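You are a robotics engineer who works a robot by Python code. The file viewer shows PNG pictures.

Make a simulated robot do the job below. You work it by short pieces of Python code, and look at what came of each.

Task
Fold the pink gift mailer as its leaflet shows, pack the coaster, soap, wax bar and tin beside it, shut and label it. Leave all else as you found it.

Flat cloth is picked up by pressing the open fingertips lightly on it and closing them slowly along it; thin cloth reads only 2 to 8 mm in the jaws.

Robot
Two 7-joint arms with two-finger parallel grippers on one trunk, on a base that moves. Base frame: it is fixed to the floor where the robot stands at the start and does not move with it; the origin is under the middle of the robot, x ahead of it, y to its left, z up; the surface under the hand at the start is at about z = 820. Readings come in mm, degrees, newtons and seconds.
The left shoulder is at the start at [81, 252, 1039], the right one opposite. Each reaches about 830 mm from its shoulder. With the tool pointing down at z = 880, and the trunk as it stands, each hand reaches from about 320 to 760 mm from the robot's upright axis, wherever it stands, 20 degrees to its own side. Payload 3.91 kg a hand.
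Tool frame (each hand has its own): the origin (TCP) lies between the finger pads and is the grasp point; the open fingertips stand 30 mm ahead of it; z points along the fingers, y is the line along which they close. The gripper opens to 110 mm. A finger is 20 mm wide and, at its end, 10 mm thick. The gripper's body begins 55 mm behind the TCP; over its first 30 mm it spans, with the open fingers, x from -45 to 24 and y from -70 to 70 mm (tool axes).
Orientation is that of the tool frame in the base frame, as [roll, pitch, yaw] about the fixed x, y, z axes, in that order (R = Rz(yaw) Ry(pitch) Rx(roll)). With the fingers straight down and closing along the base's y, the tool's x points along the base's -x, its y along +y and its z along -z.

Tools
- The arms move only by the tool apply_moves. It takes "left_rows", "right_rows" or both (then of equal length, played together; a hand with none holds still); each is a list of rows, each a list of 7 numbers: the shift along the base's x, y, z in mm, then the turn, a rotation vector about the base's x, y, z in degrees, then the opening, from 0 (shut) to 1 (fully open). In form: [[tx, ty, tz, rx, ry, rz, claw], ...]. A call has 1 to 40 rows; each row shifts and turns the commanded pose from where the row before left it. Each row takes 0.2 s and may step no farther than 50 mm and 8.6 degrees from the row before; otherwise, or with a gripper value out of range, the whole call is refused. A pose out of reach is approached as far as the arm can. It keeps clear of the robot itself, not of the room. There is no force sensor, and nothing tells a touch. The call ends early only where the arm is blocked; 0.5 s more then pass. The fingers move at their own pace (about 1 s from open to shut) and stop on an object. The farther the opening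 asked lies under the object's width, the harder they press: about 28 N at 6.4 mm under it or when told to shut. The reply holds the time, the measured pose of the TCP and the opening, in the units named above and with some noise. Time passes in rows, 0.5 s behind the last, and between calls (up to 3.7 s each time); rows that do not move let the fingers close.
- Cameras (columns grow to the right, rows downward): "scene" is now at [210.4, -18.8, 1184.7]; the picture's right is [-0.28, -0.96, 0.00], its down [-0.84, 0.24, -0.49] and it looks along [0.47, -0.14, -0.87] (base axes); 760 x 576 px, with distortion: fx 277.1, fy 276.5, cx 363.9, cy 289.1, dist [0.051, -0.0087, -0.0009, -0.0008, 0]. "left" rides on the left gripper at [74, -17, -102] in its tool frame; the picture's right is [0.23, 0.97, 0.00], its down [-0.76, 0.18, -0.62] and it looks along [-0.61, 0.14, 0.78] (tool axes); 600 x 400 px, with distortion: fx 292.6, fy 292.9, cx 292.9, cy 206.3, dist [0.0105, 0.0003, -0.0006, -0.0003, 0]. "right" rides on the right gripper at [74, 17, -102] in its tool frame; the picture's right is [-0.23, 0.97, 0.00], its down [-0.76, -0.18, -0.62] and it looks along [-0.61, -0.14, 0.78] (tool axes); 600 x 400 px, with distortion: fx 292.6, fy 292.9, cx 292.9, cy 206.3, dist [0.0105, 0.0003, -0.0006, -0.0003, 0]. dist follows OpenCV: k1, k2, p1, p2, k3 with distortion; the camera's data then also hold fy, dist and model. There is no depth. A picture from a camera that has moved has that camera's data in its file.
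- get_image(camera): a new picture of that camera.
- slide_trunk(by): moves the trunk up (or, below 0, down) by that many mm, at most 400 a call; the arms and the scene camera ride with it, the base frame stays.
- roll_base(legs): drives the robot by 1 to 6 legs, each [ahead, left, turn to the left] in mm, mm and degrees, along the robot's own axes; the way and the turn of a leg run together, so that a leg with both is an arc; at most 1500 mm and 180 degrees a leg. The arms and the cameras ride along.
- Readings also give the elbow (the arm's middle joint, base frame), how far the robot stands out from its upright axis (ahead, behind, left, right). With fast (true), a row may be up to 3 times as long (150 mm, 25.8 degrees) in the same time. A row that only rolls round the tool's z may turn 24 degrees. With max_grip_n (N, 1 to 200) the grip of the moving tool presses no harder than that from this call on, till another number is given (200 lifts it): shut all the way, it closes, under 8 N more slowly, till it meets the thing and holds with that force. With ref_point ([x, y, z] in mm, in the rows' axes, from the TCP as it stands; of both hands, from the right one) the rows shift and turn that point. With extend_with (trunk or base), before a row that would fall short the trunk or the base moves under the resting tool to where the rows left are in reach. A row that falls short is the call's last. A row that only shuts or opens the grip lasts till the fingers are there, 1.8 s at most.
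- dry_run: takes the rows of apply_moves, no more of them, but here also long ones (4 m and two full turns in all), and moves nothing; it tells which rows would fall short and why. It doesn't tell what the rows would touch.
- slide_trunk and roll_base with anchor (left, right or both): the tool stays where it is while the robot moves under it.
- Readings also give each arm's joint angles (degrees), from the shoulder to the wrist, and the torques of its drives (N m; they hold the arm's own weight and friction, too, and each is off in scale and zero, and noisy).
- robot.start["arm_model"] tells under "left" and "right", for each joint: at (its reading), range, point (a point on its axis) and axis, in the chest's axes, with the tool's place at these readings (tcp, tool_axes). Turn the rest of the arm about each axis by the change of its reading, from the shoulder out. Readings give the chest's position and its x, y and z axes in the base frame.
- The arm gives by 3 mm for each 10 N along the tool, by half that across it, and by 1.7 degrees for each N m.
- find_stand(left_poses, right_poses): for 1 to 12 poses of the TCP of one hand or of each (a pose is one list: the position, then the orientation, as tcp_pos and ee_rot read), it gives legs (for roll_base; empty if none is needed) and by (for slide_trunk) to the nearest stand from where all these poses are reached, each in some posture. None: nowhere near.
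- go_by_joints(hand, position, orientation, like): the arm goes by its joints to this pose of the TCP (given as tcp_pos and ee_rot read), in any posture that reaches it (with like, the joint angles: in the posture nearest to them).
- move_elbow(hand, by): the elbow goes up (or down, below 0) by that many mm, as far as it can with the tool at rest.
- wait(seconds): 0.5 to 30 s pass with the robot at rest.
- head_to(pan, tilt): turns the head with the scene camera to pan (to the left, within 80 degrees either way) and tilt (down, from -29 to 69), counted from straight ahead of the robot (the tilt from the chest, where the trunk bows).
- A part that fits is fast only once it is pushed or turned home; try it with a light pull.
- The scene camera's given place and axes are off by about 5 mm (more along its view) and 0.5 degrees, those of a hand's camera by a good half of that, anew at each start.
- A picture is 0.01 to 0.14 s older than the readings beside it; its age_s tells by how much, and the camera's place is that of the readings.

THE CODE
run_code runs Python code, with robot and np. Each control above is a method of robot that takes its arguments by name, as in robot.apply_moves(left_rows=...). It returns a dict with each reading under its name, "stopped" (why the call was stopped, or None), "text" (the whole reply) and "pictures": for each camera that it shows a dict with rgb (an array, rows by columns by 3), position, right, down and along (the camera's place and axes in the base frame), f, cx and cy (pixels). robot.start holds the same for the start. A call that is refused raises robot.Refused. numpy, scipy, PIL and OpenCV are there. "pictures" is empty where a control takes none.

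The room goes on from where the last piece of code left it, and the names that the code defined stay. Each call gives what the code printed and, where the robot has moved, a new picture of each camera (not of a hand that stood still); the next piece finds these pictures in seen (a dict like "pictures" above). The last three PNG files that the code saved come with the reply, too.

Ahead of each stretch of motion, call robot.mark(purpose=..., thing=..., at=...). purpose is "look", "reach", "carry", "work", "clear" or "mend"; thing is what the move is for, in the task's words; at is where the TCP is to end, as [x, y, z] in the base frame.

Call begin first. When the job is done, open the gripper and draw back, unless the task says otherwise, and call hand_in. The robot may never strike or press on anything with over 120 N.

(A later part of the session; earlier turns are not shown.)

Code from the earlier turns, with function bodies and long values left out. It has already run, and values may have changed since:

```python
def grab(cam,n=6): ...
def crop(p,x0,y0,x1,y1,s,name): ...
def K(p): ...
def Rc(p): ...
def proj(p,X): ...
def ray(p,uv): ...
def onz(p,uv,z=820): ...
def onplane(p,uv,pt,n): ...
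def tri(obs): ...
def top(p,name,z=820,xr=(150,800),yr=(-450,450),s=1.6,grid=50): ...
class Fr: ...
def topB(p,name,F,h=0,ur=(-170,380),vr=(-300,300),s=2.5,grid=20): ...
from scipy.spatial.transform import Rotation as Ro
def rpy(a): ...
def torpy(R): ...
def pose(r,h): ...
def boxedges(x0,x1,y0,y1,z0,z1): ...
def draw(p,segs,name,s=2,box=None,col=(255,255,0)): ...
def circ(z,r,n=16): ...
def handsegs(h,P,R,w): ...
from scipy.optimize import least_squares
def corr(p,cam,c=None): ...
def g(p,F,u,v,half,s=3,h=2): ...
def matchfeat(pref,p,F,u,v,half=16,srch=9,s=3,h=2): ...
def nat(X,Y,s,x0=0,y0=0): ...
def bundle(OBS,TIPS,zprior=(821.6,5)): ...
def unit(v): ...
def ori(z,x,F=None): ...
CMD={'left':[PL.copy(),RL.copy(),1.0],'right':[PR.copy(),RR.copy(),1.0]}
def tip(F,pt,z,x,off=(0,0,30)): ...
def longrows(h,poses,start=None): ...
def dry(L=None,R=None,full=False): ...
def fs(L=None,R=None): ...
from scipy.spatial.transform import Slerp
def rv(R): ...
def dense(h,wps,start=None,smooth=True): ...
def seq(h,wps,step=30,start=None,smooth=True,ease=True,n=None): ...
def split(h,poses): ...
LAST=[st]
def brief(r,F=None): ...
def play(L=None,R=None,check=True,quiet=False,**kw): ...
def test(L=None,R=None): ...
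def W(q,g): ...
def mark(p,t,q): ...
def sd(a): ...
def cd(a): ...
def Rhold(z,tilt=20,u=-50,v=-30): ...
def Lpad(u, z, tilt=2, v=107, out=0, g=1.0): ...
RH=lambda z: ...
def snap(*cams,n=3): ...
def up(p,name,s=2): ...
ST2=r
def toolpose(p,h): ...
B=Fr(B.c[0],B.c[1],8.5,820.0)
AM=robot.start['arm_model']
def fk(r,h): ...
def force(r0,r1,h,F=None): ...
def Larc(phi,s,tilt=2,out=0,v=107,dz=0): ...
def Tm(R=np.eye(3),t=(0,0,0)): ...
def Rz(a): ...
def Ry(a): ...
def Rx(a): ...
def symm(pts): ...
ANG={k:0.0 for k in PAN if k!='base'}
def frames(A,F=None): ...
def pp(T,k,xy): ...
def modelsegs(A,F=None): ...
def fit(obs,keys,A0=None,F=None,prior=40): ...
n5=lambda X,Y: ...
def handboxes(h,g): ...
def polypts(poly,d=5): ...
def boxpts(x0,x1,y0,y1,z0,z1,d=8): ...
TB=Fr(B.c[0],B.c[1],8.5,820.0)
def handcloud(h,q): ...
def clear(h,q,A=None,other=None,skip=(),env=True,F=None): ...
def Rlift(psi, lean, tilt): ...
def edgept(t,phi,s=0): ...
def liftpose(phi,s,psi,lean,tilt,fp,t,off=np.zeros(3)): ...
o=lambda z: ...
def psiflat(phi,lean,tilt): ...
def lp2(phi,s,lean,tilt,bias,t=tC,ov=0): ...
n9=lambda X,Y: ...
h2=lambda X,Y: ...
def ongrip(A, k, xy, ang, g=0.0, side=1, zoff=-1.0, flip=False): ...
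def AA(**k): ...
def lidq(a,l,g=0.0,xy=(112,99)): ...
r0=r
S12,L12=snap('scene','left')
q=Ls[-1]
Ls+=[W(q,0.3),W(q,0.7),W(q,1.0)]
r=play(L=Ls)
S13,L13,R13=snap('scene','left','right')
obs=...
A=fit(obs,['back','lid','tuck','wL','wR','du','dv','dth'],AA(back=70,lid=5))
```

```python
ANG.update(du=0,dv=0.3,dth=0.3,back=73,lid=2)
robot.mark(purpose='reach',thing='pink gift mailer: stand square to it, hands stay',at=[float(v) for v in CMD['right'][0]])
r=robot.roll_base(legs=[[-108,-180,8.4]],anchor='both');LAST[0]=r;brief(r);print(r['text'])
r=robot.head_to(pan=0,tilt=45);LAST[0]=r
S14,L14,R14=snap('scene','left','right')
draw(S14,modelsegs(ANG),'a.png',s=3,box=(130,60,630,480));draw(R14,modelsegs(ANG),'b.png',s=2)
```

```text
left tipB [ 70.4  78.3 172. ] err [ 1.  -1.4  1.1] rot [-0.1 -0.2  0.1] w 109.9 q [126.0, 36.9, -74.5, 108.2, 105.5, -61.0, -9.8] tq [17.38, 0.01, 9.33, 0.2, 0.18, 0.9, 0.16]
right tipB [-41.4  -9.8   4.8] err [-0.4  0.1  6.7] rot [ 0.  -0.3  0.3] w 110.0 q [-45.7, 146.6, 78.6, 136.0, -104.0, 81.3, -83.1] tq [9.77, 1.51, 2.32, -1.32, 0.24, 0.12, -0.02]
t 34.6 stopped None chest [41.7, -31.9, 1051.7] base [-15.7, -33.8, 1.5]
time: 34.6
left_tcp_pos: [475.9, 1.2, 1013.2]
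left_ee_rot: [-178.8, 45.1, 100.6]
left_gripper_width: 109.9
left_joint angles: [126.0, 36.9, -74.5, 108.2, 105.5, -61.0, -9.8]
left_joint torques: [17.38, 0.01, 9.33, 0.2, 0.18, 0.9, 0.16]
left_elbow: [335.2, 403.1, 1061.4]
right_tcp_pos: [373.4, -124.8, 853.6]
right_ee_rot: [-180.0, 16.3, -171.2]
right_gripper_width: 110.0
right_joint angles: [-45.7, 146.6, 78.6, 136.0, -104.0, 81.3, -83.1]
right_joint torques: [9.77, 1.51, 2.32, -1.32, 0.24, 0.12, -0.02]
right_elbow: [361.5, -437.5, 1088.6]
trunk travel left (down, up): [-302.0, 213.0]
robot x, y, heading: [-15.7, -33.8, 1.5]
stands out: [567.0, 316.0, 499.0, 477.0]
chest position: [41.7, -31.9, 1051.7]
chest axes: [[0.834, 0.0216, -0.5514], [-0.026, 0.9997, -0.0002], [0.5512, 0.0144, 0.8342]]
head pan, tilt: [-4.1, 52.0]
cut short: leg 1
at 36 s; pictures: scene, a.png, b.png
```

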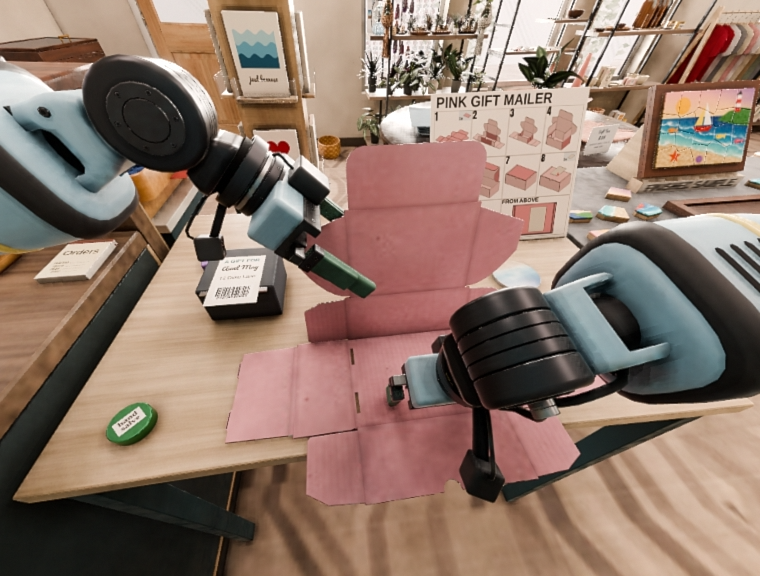

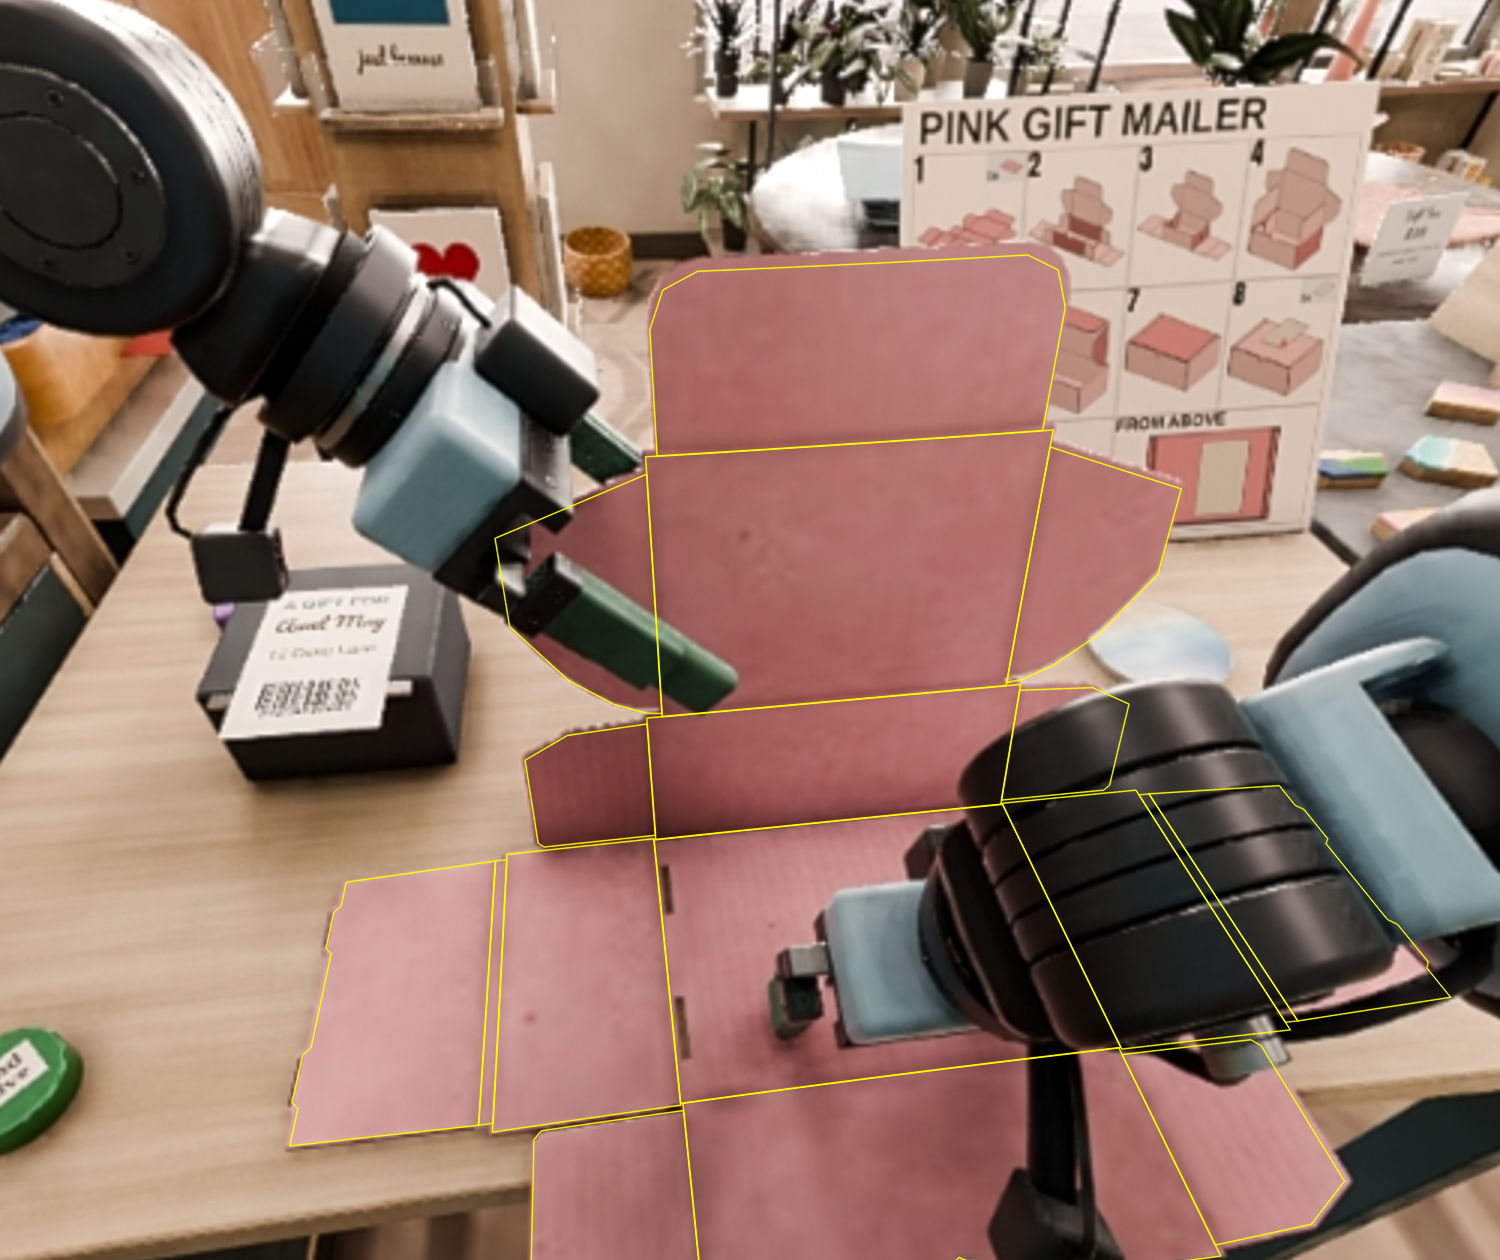

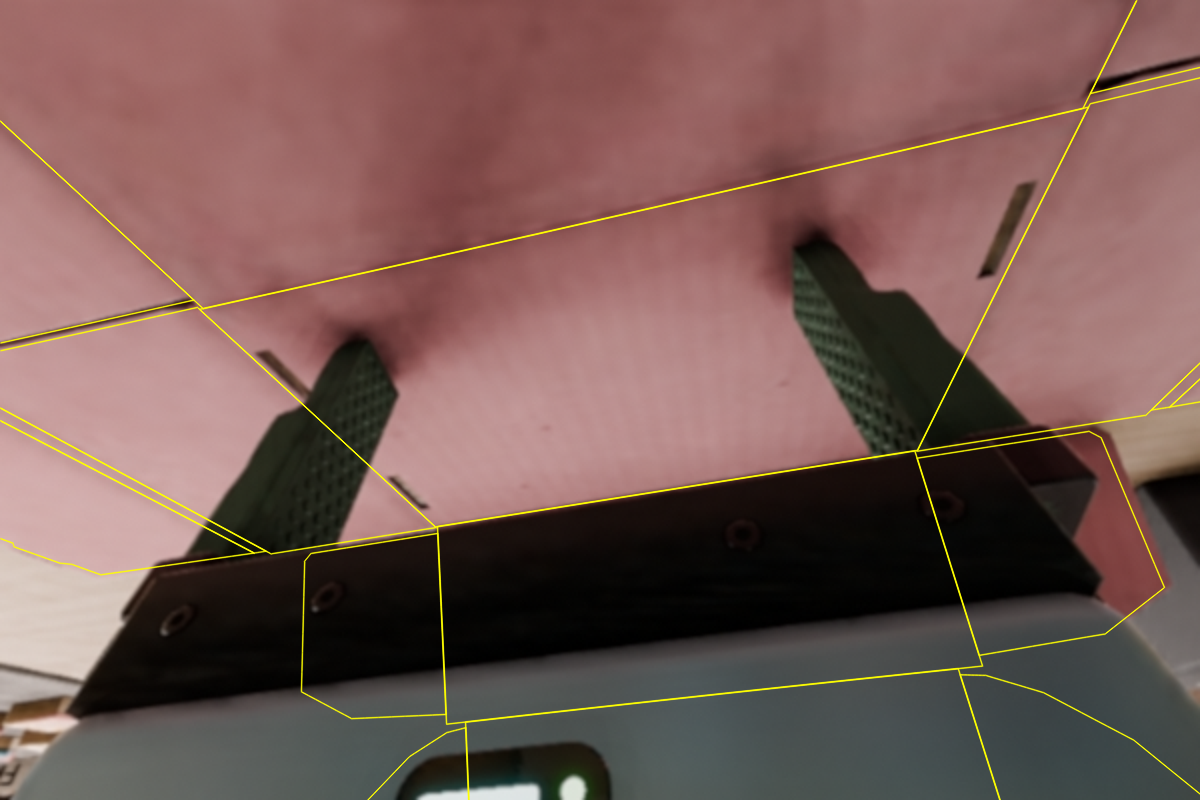

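```python
def chest(r): return np.array(r['chest position'],float),np.array(r['chest axes'],float).T
def fkq(h,q,ch):
    m=AM[h];d_=np.radians(np.array(q,float)-np.array(m['at']))
    Rm=np.eye(3);t=np.zeros(3);pts=[];axs=[]
    for p,a,d in zip(m['point'],m['axis'],d_):
        p=np.array(p);a=unit(a);pts.append(Rm@p+t);axs.append(Rm@a)
        Rj=Ro.from_rotvec(a*d).as_matrix();t=Rm@(p-Rj@p)+t;Rm=Rm@Rj
    c,C=ch
    return c+C@(Rm@np.array(m['tcp'])+t),C@Rm@np.array(m['tool_axes']).T,c+np.array(pts)@C.T,np.array(axs)@C.T
r=LAST[0]
for h in('left','right'):
    P,R,_,_=fkq(h,r[h+'_joint angles'],chest(r));print(np.round(P-pose(r,h)[0],1),np.round(rv(R@pose(r,h)[1].T),2))
def ik(h,q,q0,ch,wq=0.02,margin=2):
    rg=np.array(AM[h]['range']);q0=np.clip(np.array(q0,float),rg[:,0]+margin+.1,rg[:,1]-margin-.1)
    def res(x):
        P,R,_,_=fkq(h,x,ch);return np.r_[P-q[0],3*rv(R@q[1].T),wq*(x-q0)]
    s=least_squares(res,q0,bounds=(rg[:,0]+margin,rg[:,1]-margin));return np.round(s.x,1),round(float(np.linalg.norm(s.fun[:6])),1)
def chestat(u,v,dth=0,F=TB):
    th=F.th+dth;p=F.w([u,v,0]);return np.array([p[0],p[1],0])+Rz(th)@[61,0,1051],Rz(th)@Ry(33.5)
print(chest(r),chestat(-520,0))
CH=chestat(-520,0)
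like=[130,35,-90,115,95,-85,85]
for t in(16,45):
    print(t,ik('right',Rhold(-4,t,v=-10),like,CH),ik('right',Rhold(-4,t,v=-10),[130,35,-90,115,-85,85,-85],CH),ik('right',Rhold(-4,t,v=-10),r['right_joint angles'],CH))
print(ik('left',lidq(146,-14.5),r['left_joint angles'],CH))
```

```text
[ 0.7 -0.3 -0.6] [-0.12 -0.05  0.11]
[-1.  -0.1  0.1] [ 0.01 -0.07  0.2 ]
(array([  43.6,  -32.2, 1051.2]), array([[ 0.8334, -0.0261,  0.5521],
       [ 0.0217,  0.9997,  0.0144],
       [-0.5522,  0.    ,  0.8337]])) (array([ -32.77562321, -175.5183361 , 1051.        ]), array([[ 0.82472631, -0.14780941,  0.54587443],
       [ 0.12325617,  0.98901586,  0.08158148],
       [-0.55193699,  0.        ,  0.83388582]]))
16 (array([128.7,  16.2, -97.1, 109.7,  76.8, -84.1,  94.9]), 0.0) (array([ 129.3,   16.1,  -97.7,  109.7, -102.9,   83.5,  -85. ]), 0.0) (array([ -59.8,  145. ,   90. ,  123. , -110.9,   72.6,  -91.6]), 69.8)
45 (array([ 126.3,   12.8, -104.3,  125.2,   43.2,  -96.3,  115.1]), 0.0) (array([ 128.3,   12.3, -106. ,  125.2, -135.6,   94.8,  -63.3]), 0.0) (array([ -64. ,  145. ,   84.4,  135.3, -146.6,   79. ,  -80.4]), 69.2)
(array([112.9,  59.7, -75.8, 138.5,  63.3, -44.5, -19.4]), 0.0)
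at 36 s; pictures: none, as the robot has not moved
```

```python
qa=W(tip(TB,(-70,-230,150),(0.15,0.15,-1),(-1,0,0)),1.0)
ja,e=ik('right',qa,r['right_joint angles'],chest(r));print(ja,e)
Pa,Ra,_,_=fkq('right',ja,CH);print('after roll',TB.l(Pa))
for tgt in((-150,-250,170),(-130,-330,200),(-100,-150,150)):
    qb=W(tip(TB,tgt,(0.3,0.15,-1),(-1,0,0)),1.0)
    for lk in([130,35,-90,115,85,-85,90],[130,35,-90,115,-95,85,-85]):
        jb,e=ik('right',qb,lk,CH);print(tgt,jb,e)
        print('   ',[np.round(TB.l(fkq('right',ja+(jb-ja)*t,CH)[0])).astype(int).tolist() for t in np.linspace(0,1,9)])
test(R=[RH(60),qa])
```

```text
[ -33.2  102.3   93.7  126.9  -69.6   95.8 -133.8] 0.0
after roll [-128.79501854 -326.97571877  179.30986148]
(-150, -250, 170) [143.5  69.9 -73.8 139.1 108.2 -93.9  73.7] 0.0
    [[-129, -327, 179], [-149, -255, 227], [-153, -217, 312], [-133, -230, 397], [-91, -270, 436], [-47, -289, 409], [-33, -265, 336], [-74, -237, 253], [-158, -254, 199]]
(-150, -250, 170) [ 143.2   69.9  -73.5  139.1  -71.9   93.9 -106.2] 0.0
    [[-129, -327, 179], [-140, -352, 186], [-151, -367, 185], [-158, -368, 181], [-158, -353, 177], [-155, -327, 177], [-153, -296, 182], [-154, -269, 190], [-158, -254, 199]]
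(-130, -330, 200) [144.8  79.2 -72.9 128.8 109.8 -99.7  55.4] 0.0
    [[-129, -327, 179], [-142, -253, 233], [-138, -219, 326], [-111, -244, 418], [-67, -307, 459], [-24, -358, 429], [-11, -363, 353], [-51, -340, 273], [-139, -334, 228]]
(-130, -330, 200) [ 144.6   79.2  -72.7  128.8  -70.2   99.7 -124.6] 0.0
    [[-129, -327, 179], [-136, -353, 191], [-145, -374, 197], [-151, -386, 198], [-153, -386, 198], [-150, -377, 199], [-145, -361, 204], [-140, -345, 214], [-139, -334, 228]]
(-100, -150, 150) [140.1  48.  -79.2 131.2  98.  -90.   86.1] 0.0
    [[-129, -327, 179], [-143, -272, 221], [-136, -247, 302], [-108, -270, 380], [-58, -301, 408], [-4, -279, 379], [12, -198, 316], [-35, -133, 236], [-109, -154, 178]]
(-100, -150, 150) [139.9  48.  -79.  131.1 -82.1  90.1 -93.9] 0.0
    [[-129, -327, 179], [-137, -366, 179], [-143, -386, 168], [-139, -378, 152], [-125, -342, 144], [-110, -287, 148], [-104, -226, 160], [-106, -177, 172], [-108, -154, 178]]
2 every row is in reach
at 36 s; pictures: scene
```

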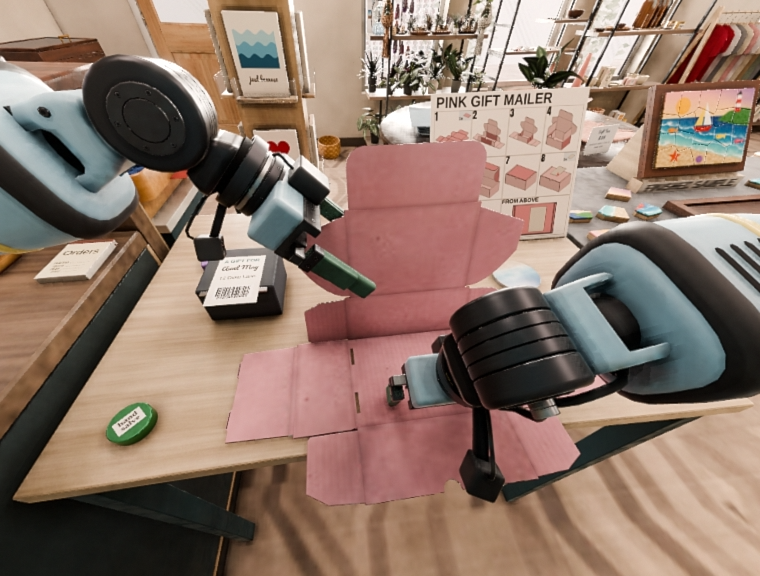

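```python
qa=W(tip(TB,(-50,-150,130),(0.15,0.5,-1),(-1,0,0)),1.0)
ja,e=ik('right',qa,r['right_joint angles'],chest(r));print(ja,e)
mark('mend','right arm at a joint limit: lift off to change posture',qa)
Rs=seq('right',[W((RH(45)[0]+B.R@[0,-15,0],RH(45)[1]),1.0),qa],step=35)
r=play(R=Rs)
if r and not r['stopped']:
    x,y,hd=r['robot x, y, heading'];tg=TB.w([-520,0,0]);dth=8.5-hd
    d=Rz(-(hd+dth/2))@[tg[0]-x,tg[1]-y,0];print(d,dth)
    robot.mark(purpose='reach',thing='pink gift mailer: stand square to it, left hand stays',at=[float(v) for v in CMD['left'][0]])
    r=robot.roll_base(legs=[[float(d[0]),float(d[1]),float(dth)]],anchor='left');LAST[0]=r;brief(r);print(r['text'].splitlines()[-1])
    print(TB.l([*r['robot x, y, heading'][:2],0]))
    ja=np.array(r['right_joint angles']);CH=chest(r)
    for tgt in((-130,-170,130),(-130,-220,160)):
        qb=W(tip(TB,tgt,(0.5,0.5,-1),(-1,0,0)),1.0)
        jb,e=ik('right',qb,[130,35,-90,115,85,-85,90],CH);print(tgt,jb,e)
        print('   ',[np.round(TB.l(fkq('right',ja+(jb-ja)*t,CH)[0])).astype(int).tolist() for t in np.linspace(0,1,9)])
```

```text
[ -41.6  105.2   94.2  127.1  -63.3   77.5 -131.1] 0.0
left tipB [ 70.4  79.1 171.1] err [ 1.2 -0.6  0.2] rot [-0.1 -0.   0. ] w 109.9 q [126.1, 36.9, -74.4, 108.2, 105.6, -61.1, -9.7] tq [17.23, -0.58, 9.22, 0.16, 0.17, 0.75, 0.06]
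right tipB [ -47.9 -148.3  135.9] err [1.9 1.6 5.8] rot [ 0.1 -0.6  0.3] w 110.3 q [-39.1, 105.4, 92.8, 126.7, -62.4, 77.5, -131.7] tq [10.86, 3.71, 7.83, -1.84, 0.08, -0.3, -0.04]
t 37.9 stopped None chest [44.0, -31.9, 1050.5] base [-15.7, -34.0, 1.5]
[ -90.23100371 -143.21553839    0.        ] 7.0
left tipB [ 69.4  76.8 170.4] err [ 0.1 -2.9 -0.6] rot [-0.3 -0.2  0.1] w 109.9 q [122.7, 35.1, -69.8, 81.4, 116.9, -75.6, -41.4] tq [20.34, -0.78, 8.98, 1.27, 0.62, 0.64, 0.07]
right tipB [-117.3 -240.6  137. ] err [-65.9 -91.    6.9] rot [ 0.  -0.7  7.2] w 110.3 q [-39.0, 105.5, 92.8, 126.8, -62.5, 77.6, -131.5] tq [10.27, 3.83, 7.85, -2.12, 0.18, -0.4, -0.07]
t 42.1 stopped None chest [-34.6, -177.5, 1050.9] base [-98.9, -185.0, 8.3]
head pan, tilt: [-0.1, 45.1]
[-5.25799537e+02  3.96289187e-01 -8.20000000e+02]
(-130, -170, 130) [132.2  66.5 -75.4 142.   94.8 -72.1  83.7] 16.0
    [[-119, -256, 164], [-136, -219, 217], [-131, -208, 286], [-108, -228, 347], [-74, -259, 370], [-42, -264, 347], [-32, -230, 291], [-64, -187, 221], [-132, -183, 159]]
(-130, -220, 160) [137.7  77.7 -75.1 142.  102.3 -72.4  73.8] 3.5
    [[-119, -256, 164], [-138, -212, 222], [-136, -197, 295], [-114, -215, 360], [-82, -253, 389], [-52, -278, 370], [-42, -269, 314], [-72, -242, 244], [-140, -233, 186]]
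at 42 s; pictures: scene, right
```

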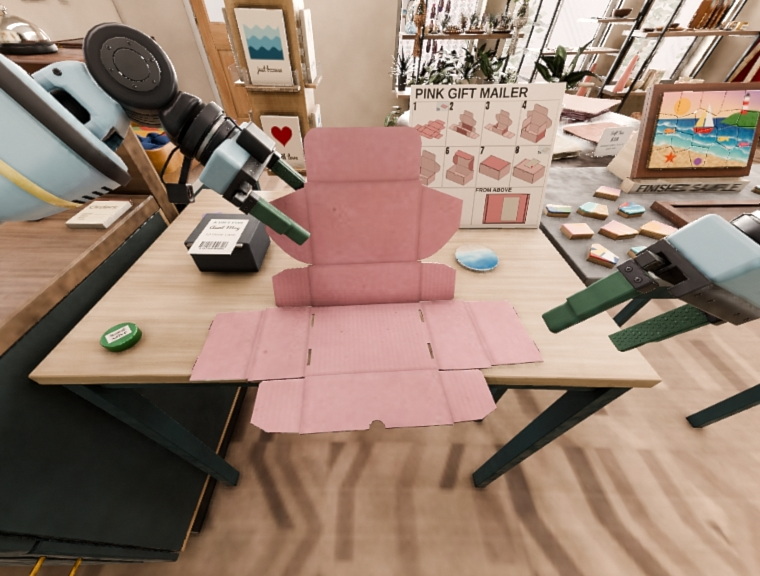

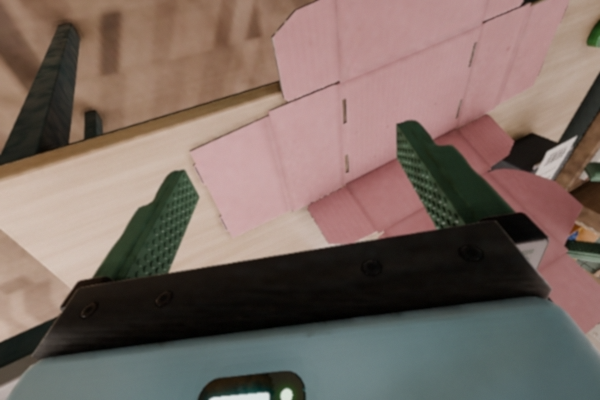

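```python
def sync(r,hs=('left','right')):
    for h in hs:
        P,R=pose(r,h);CMD[h]=[P,R,CMD[h][2]]
sync(r)
S15,=snap('scene')
qb=W(tip(TB,(-95,-170,150),(0.45,0.4,-1),(-1,0,0)),1.0)
jb,e=ik('right',qb,[130,35,-90,115,85,-85,90],CH);print(jb,e)
print([np.round(TB.l(fkq('right',ja+(jb-ja)*t,CH)[0])).astype(int).tolist() for t in np.linspace(0,1,9)])
mark('mend','right arm at a joint limit: change posture',qb)
try:
    r=robot.go_by_joints(hand='right',position=[float(v) for v in qb[0]],orientation=[float(v) for v in torpy(qb[1])],like=[float(v) for v in jb]);LAST[0]=r
    CMD['right']=[qb[0],qb[1],1.0];brief(r)
except robot.Refused as ex: print('refused',ex)
draw(S15,modelsegs(ANG),'a.png',s=4,box=(180,110,560,440))
```

```text
[135.9  61.5 -76.8 137.2  93.4 -76.6  83.3] 0.0
[[-119, -256, 164], [-130, -224, 221], [-121, -219, 295], [-95, -248, 358], [-59, -282, 380], [-23, -282, 356], [-10, -237, 302], [-42, -185, 235], [-107, -180, 176]]
left tipB [ 69.4  76.8 170.3] err [ 0.   0.  -0.1] rot [0. 0. 0.] w 109.9 q [122.9, 35.0, -69.4, 81.3, 116.8, -75.9, -41.2] tq [19.83, -0.04, 8.85, 1.7, 0.59, 0.63, 0.02]
right tipB [ -94.6 -169.5  149.3] err [ 0.3  0.5 -0.8] rot [ 0.  -0.2  0. ] w 110.3 q [-18.3, 118.6, 75.0, 137.1, 98.1, -63.9, 81.6] tq [10.24, 4.47, 7.1, -3.56, -0.4, 0.53, -0.14]
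t 49.1 stopped None chest [-34.7, -177.5, 1049.1] base [-98.9, -185.1, 8.3]
at 49 s; pictures: scene, right, a.png
```

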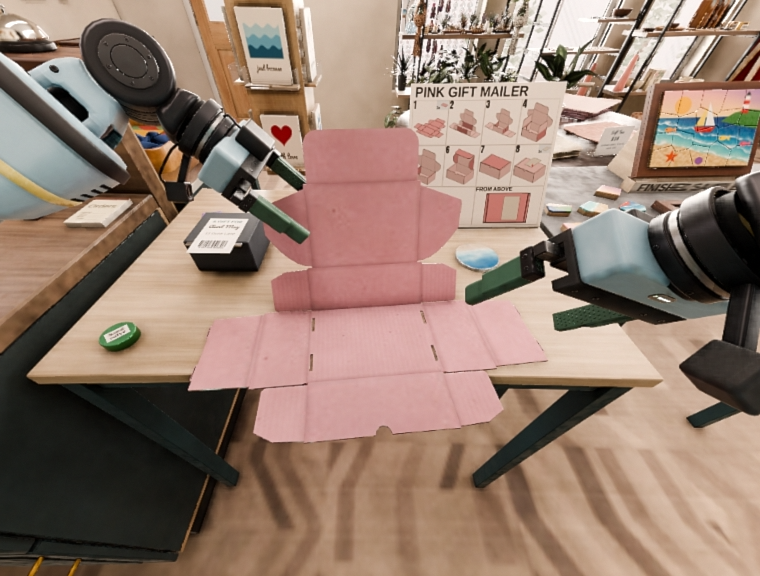

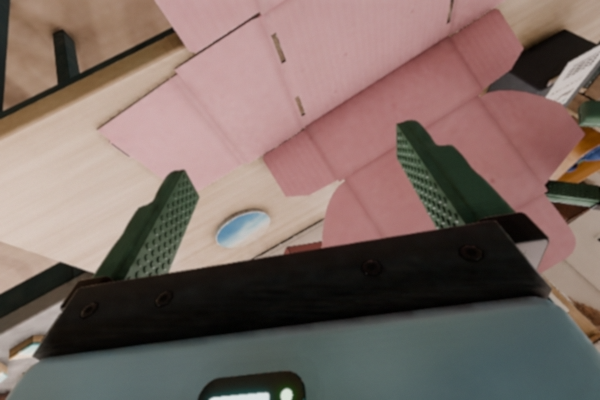

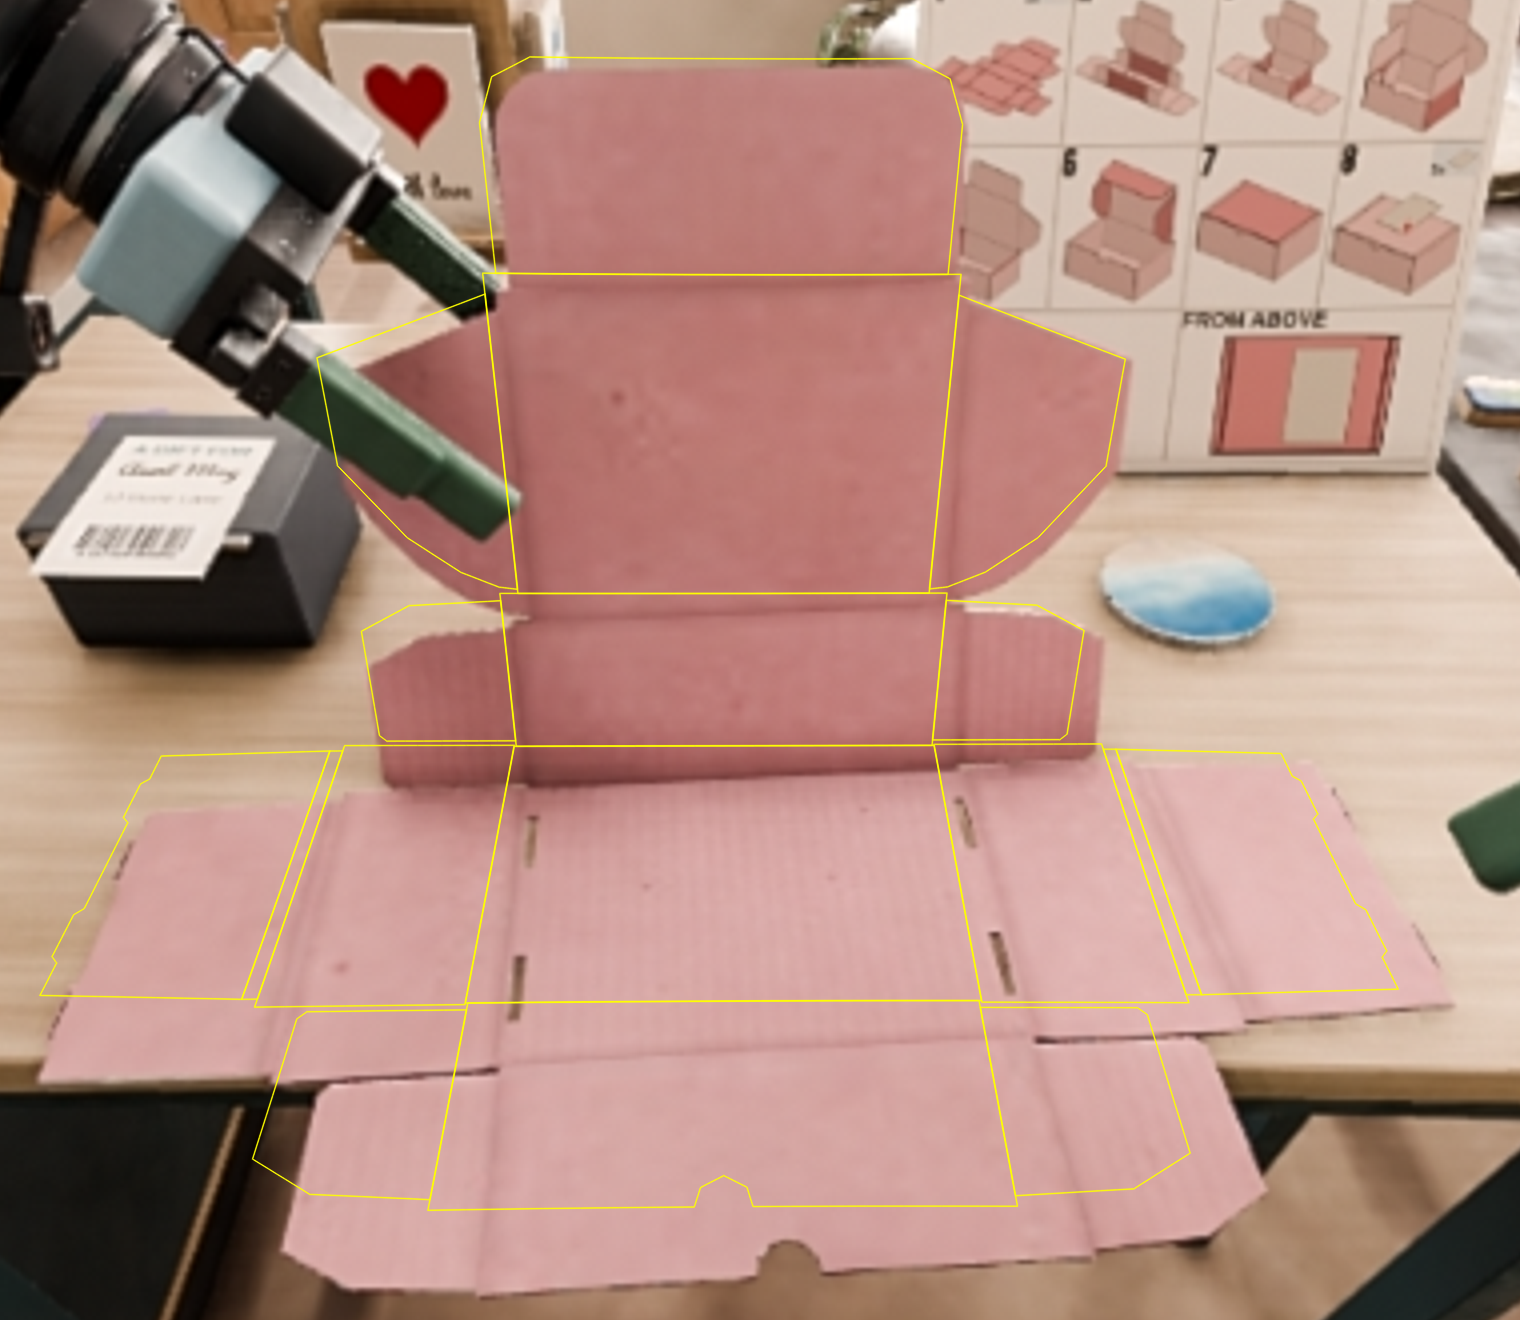

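```python
S16,L16=snap('scene','left')
crop(S16,180,110,560,450,4,'a.png')
q2=W(tip(TB,(-100,-165,140),(0.45,0.3,-1),(-1,0,0)),1.0)
ja=np.array(r['right_joint angles'])
jb,e=ik('right',q2,[150,60,-90,135,95,-70,83],CH);print(jb,e)
print([np.round(TB.l(fkq('right',ja+(jb-ja)*t,CH)[0])).astype(int).tolist() for t in np.linspace(0,1,9)])
print([np.round(TB.l(fkq('right',ja+(jb-ja)*t,CH)[2][3])).astype(int).tolist() for t in np.linspace(0,1,9)])
test(R=[q2,W(tip(TB,(-75,-10,0),(0.7,0,-0.7),(-1,0,0)),1.0)])
```

```text
[149.7  58.1 -92.5 138.6  92.6 -73.5  86.7] 0.0
[[-107, -181, 179], [-98, -254, 189], [-102, -305, 190], [-107, -325, 182], [-106, -311, 172], [-102, -272, 168], [-103, -224, 169], [-109, -185, 169], [-112, -173, 167]]
[[-295, -532, 328], [-357, -556, 333], [-405, -574, 308], [-425, -584, 265], [-413, -586, 224], [-375, -580, 200], [-326, -566, 206], [-284, -546, 244], [-264, -521, 307]]
2 right hand would fall short: row 2 (row 2: joint 2 at its end (1 is at the shoulder); short by 102.0 mm and 13.0 degrees; another posture of the arm reaches the last pose; with extend_with the robot looks for a place from which the rows are in reach)
at 49 s; pictures: scene, a.png
```

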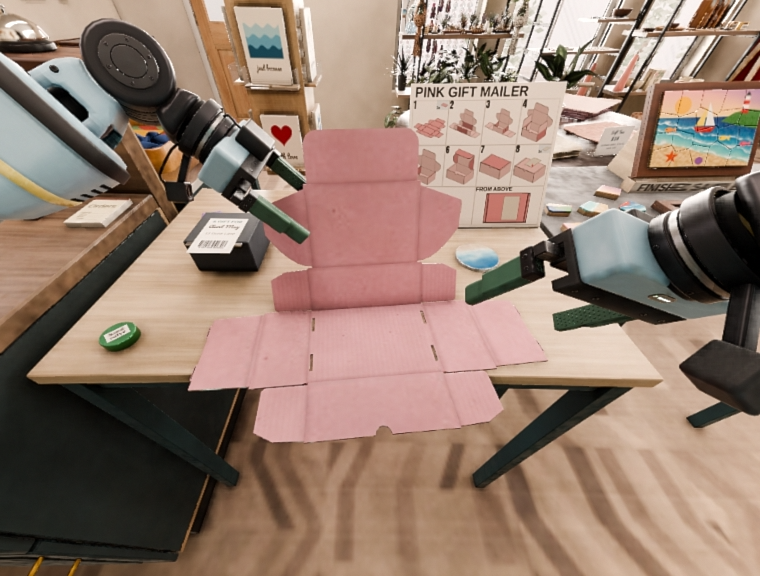

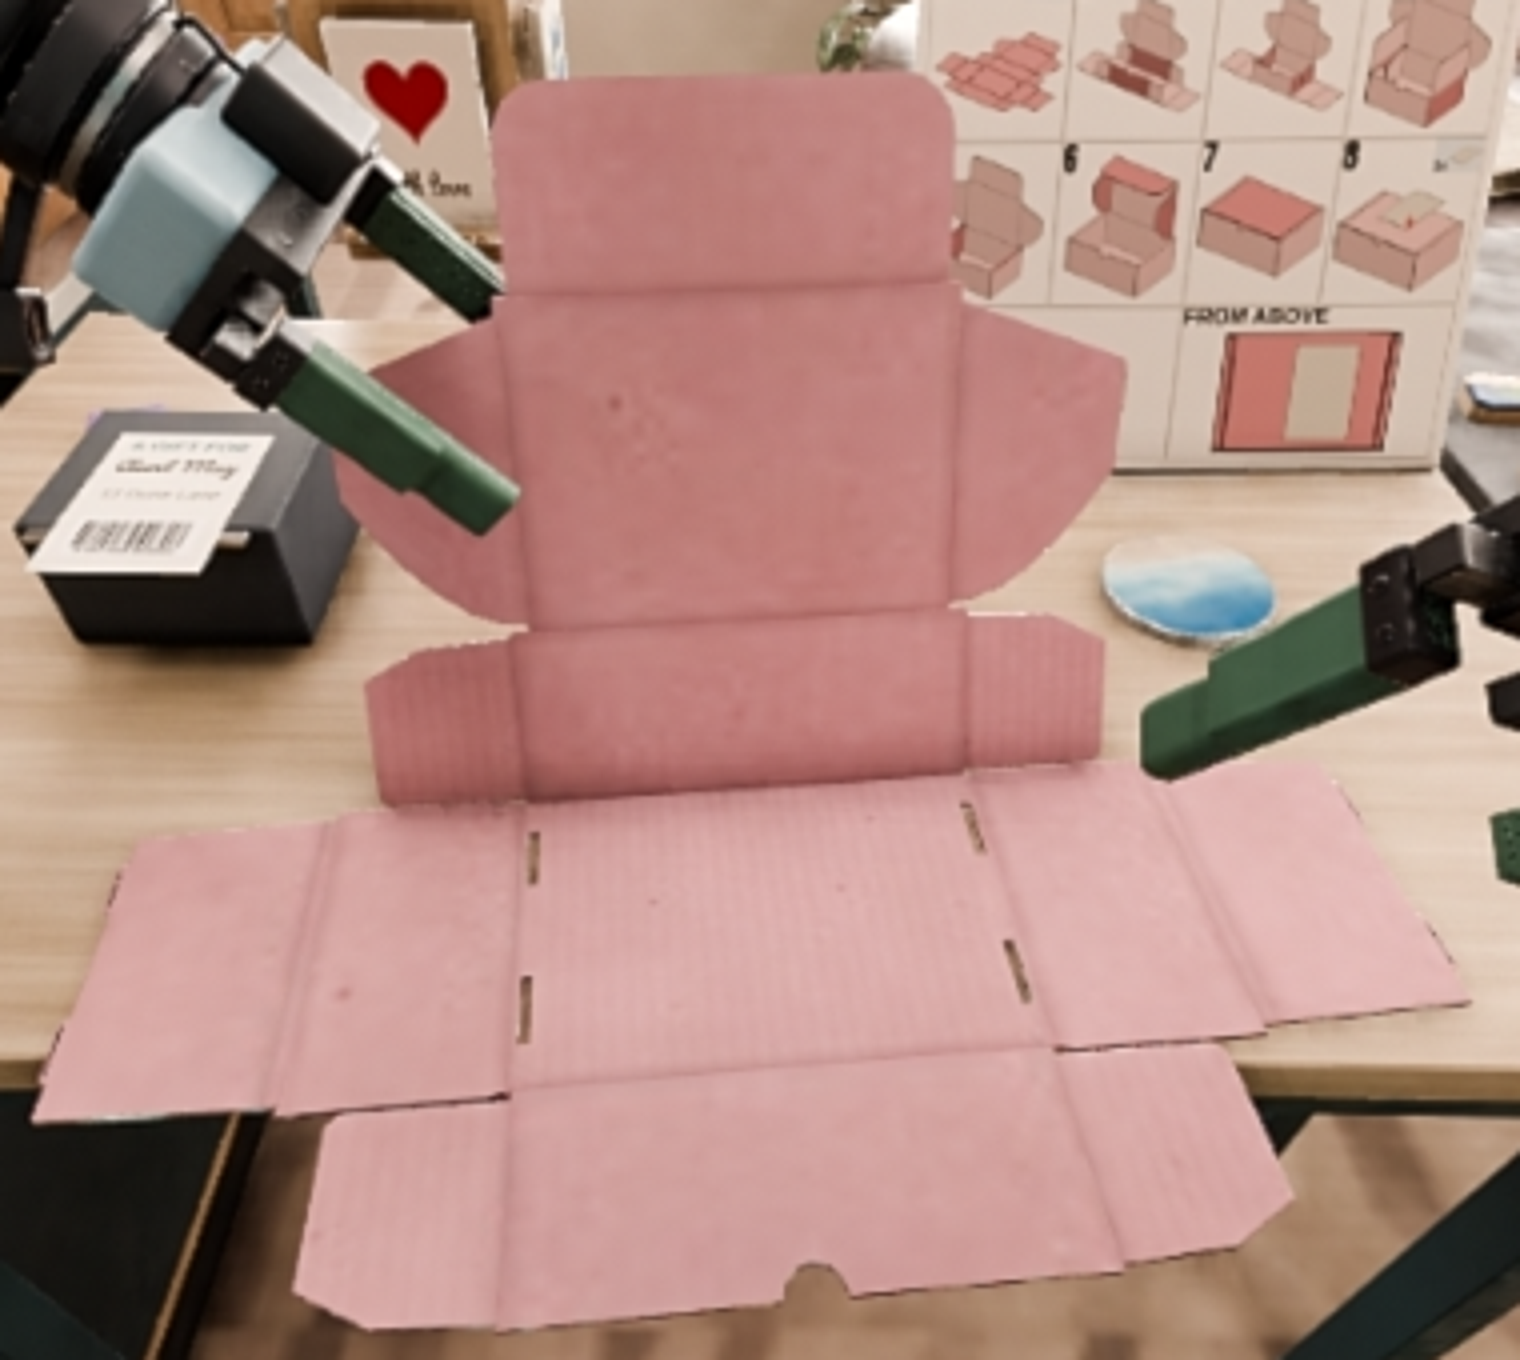

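```python
n16=lambda X,Y: nat(X,Y,4,180,110)
obs=[(S16,'wR',(69,101),n16(1127,359)),(S16,'lid',(133,-92),n16(962,281)),(S16,'lid',(133,92),n16(494,297)),(S16,'lid',(0,-92),n16(948,606)),(S16,'lid',(0,92),n16(527,628)),(S16,'eBL',(64,-60),n16(365,686)),(S16,'eBR',(64,60),n16(1104,640)),
(S16,'iL',(77,63.5),n16(32,1120)),(S16,'iR',(77,-63.5),n16(1470,1001)),(S16,'eFR',(64,-60),n16(1293,1195)),(S16,'eFL',(64,60),n16(294,1294)),(S16,'front',(0,-100),n16(510,1094)),(S16,'front',(0,100),n16(1055,1046)),(S16,'base',(36.5,96),n16(533,858)),(S16,'base',(-36.5,96),n16(525,1010)),(S16,'base',(36.5,-96),n16(973,827)),(S16,'base',(-36.5,-96),n16(1017,971))]
A=fit(obs,['back','lid','du','dv','dth'],AA(back=70,lid=2,du=-25,dth=4));ANG.update(A)
draw(L16,modelsegs(A),'b.png',s=2)
def Bx(): 
    c=B.w([ANG['du'],ANG['dv'],0]);return Fr(c[0],c[1],B.th+ANG['dth'])
q2=W(tip(Bx(),(-42,-15,75),(sd(42),0,-cd(42)),(-1,0,0),off=(9.2,0,30)),1.0)
jb,e=ik('right',q2,[135,20,-100,125,50,-95,110],CH);print(jb,e, ik('right',q2,ja,CH))
print([np.round(TB.l(fkq('right',ja+(jb-ja)*t,CH)[0])).astype(int).tolist() for t in np.linspace(0,1,9)])
```

```text
{'back': 62.7, 'lid': 4.5, 'du': -29.2, 'dv': -16.9, 'dth': 5.2} res [[-0.6, 1.2], [0.2, 1.6], [-0.2, 1.8], [-0.0, 1.1], [0.8, 1.5], [0.0, -0.2], [0.0, 0.3], [1.4, 0.5], [-1.0, 0.1], [-1.2, 0.0], [1.0, -1.1], [0.7, -0.6], [-1.5, 0.1], [0.5, 0.5], [0.8, 0.1], [-0.7, 0.6], [-0.6, 0.1]]
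[136.1  20.7 -95.6 132.5  57.7 -93.6 107.3] 0.0 (array([-50.9, 145. ,  90. , 138.5,  52.8, -83.4,  96.9]), 45.2)
[[-107, -181, 179], [-88, -283, 178], [-90, -347, 158], [-86, -353, 124], [-71, -302, 97], [-60, -216, 92], [-65, -125, 100], [-81, -59, 104], [-82, -37, 103]]
at 49 s; pictures: b.png
```

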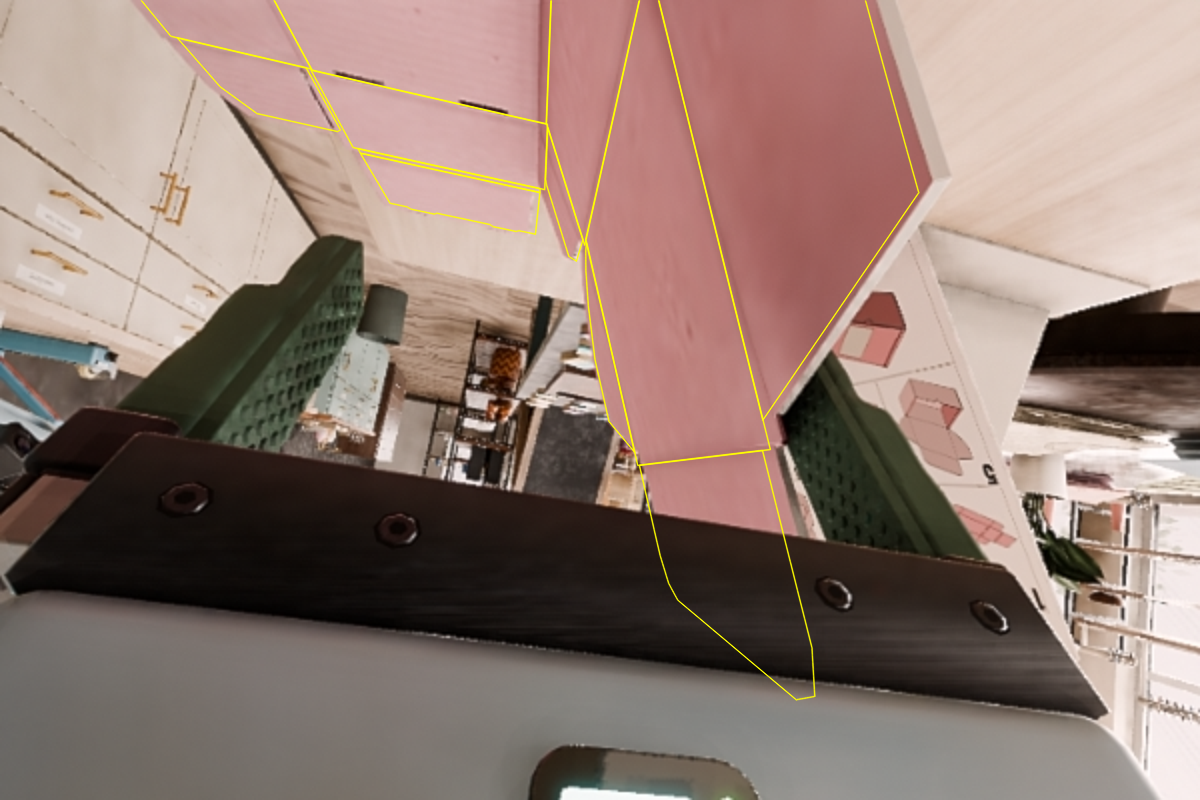

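```python
T=frames(ANG)['lid'];q=CMD['left'];print(T[:3,:3].T@(q[0]-T[:3,3]),np.round(T[:3,:3].T@q[1],2))
qe=ongrip(ANG,'lid',(110,99),225,0.0)
Ls=[];ns=8
sl=Slerp([0,1],Ro.from_matrix([q[1],qe[1]]))
c0=q[0]+q[1]@[0,55,12];c1=qe[0]+qe[1]@[0,1,12]
for i in range(1,ns+1):
    t=i/ns;g_=float(np.interp(t,[0.25,1],[1,0]));R=sl(min(1,t*1.6)).as_matrix();c=c0+(c1-c0)*min(1,t*1.6)
    Ls.append((c-R@[0,max(1,55*g_),12],R,g_))
    print(np.round(T[:3,:3].T@(Ls[-1][0]-T[:3,3]),1),clear('left',Ls[-1],ANG)[:3])
test(L=Ls)
```

```text
[111.9789745  105.51628529  43.66685113] [[-0.64  0.37 -0.67]
 [ 0.7  -0.07 -0.71]
 [-0.31 -0.92 -0.22]]
[111.5 104.2  46.2] [(3.9, 'f+', 'lid'), (4.7, 'f+tip', 'lid'), (5.2, 'f+', 'tuck')]
[111.1 102.9  48.4] [(3.1, 'f+', 'lid'), (3.9, 'f+tip', 'lid'), (4.2, 'f+', 'wL')]
[112.1 101.3  41.2] [(2.8, 'f+', 'lid'), (2.8, 'f+', 'wL'), (3.4, 'f+tip', 'lid')]
[111.8 100.   33.5] [(2.2, 'f+', 'wL'), (2.3, 'f+', 'lid'), (2.8, 'f+tip', 'lid')]
[110.   99.   25.5] [(2.0, 'f+', 'lid'), (2.0, 'f+', 'wL'), (2.0, 'f+tip', 'lid')]
[110.   99.   16.3] [(2.0, 'f+', 'lid'), (2.0, 'f+', 'wL'), (2.0, 'f+tip', 'lid')]
[110.   99.    7.2] [(2.0, 'f+', 'lid'), (2.0, 'f+', 'wL'), (2.0, 'f+tip', 'lid')]
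[110.  99.  -1.] [(-1.0, 'f-', 'lid'), (-1.0, 'f-', 'wL'), (-1.0, 'f-tip', 'lid')]
8 every row is in reach
at 49 s; pictures: scene
```

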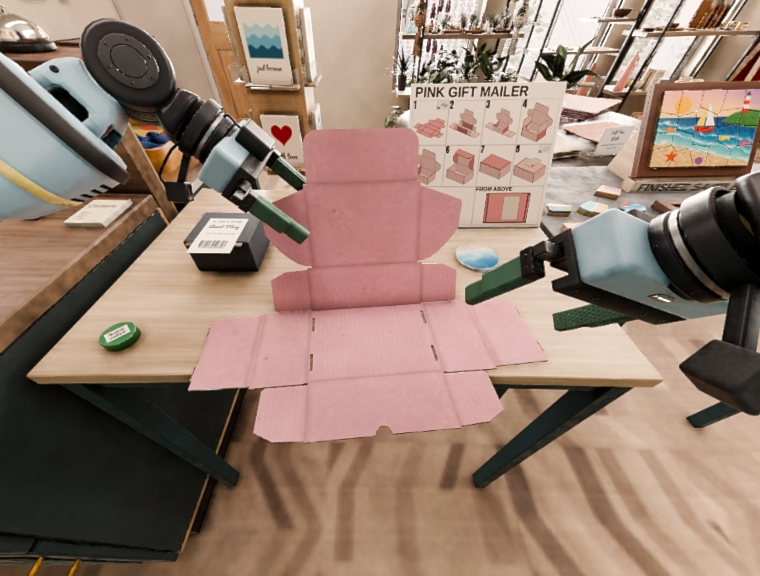

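```python
mark('mend','pink gift mailer: back wall sagged, pinch the lid again',Ls[-1])
r=play(L=Ls+[Ls[-1]])
GL=Ls[-1]
q2=W(tip(TB,(-65,-105,95),(0,0.1,-1),(0,-1,0)),1.0)
jb,e=ik('right',q2,[140,28,-90,115,95,-85,0],CH);print(jb,e, ik('right',q2,ja,CH))
print([np.round(TB.l(fkq('right',ja+(jb-ja)*t,CH)[0])).astype(int).tolist() for t in np.linspace(0,1,9)])
mark('mend','right arm: change shoulder posture on the way to the side panel',q2)
try:
    r=robot.go_by_joints(hand='right',position=[float(v) for v in q2[0]],orientation=[float(v) for v in torpy(q2[1])],like=[float(v) for v in jb]);LAST[0]=r
    CMD['right']=[q2[0],q2[1],1.0];brief(r)
except robot.Refused as ex: print('refused',ex)
S17,L17,R17=snap('scene','left','right')
draw(S17,modelsegs(ANG),'a.png',s=4,box=(180,110,560,450));draw(R17,modelsegs(ANG),'b.png',s=2)
```

```text
left tipB [104.5  72.3 154.2] err [ 0.9 -1.1  1.4] rot [ 0.   0.5 -0. ] w 2.4 q [122.9, 21.9, -69.5, 52.1, 124.7, -91.2, -39.3] tq [22.09, 0.37, 6.59, 2.54, 0.47, 0.61, -0.1]
right tipB [ -94.6 -169.5  149.4] err [ 0.3  0.5 -0.7] rot [ 0.  -0.2  0.1] w 110.3 q [-18.3, 118.6, 75.1, 137.1, 98.1, -63.9, 81.6] tq [10.44, 4.58, 7.32, -3.74, -0.3, 0.49, -0.09]
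t 51.2 stopped None chest [-34.9, -177.5, 1049.1] base [-98.9, -185.1, 8.3]
[136.5  34.6 -88.8 111.3 104.3 -88.5 -12.8] 0.0 (array([-42.4, 145. ,  89.8, 111.6, 104.9, -87.2, -13.2]), 1.5)
[[-107, -181, 179], [-88, -275, 187], [-88, -340, 178], [-87, -359, 153], [-75, -330, 128], [-62, -265, 118], [-58, -190, 120], [-65, -130, 123], [-65, -108, 125]]
left tipB [104.8  72.5 154.5] err [ 1.  -0.9  1.8] rot [0.1 0.2 0. ] w 2.4 q [123.4, 22.3, -71.2, 52.4, 125.9, -90.4, -39.8] tq [20.45, -0.58, 6.45, 1.85, 0.52, 0.24, -0.02]
right tipB [ -65.5 -105.    94.8] err [-0.5  0.  -0.2] rot [-0.   0.1  0. ] w 110.3 q [134.8, 34.6, -86.5, 111.2, 103.5, -90.3, -12.5] tq [15.76, 0.18, 8.52, -1.34, -0.12, 0.19, -0.06]
t 57.6 stopped None chest [-35.3, -177.7, 1049.7] base [-98.9, -185.1, 8.3]
at 58 s; pictures: scene, right, left, a.png, b.png
```

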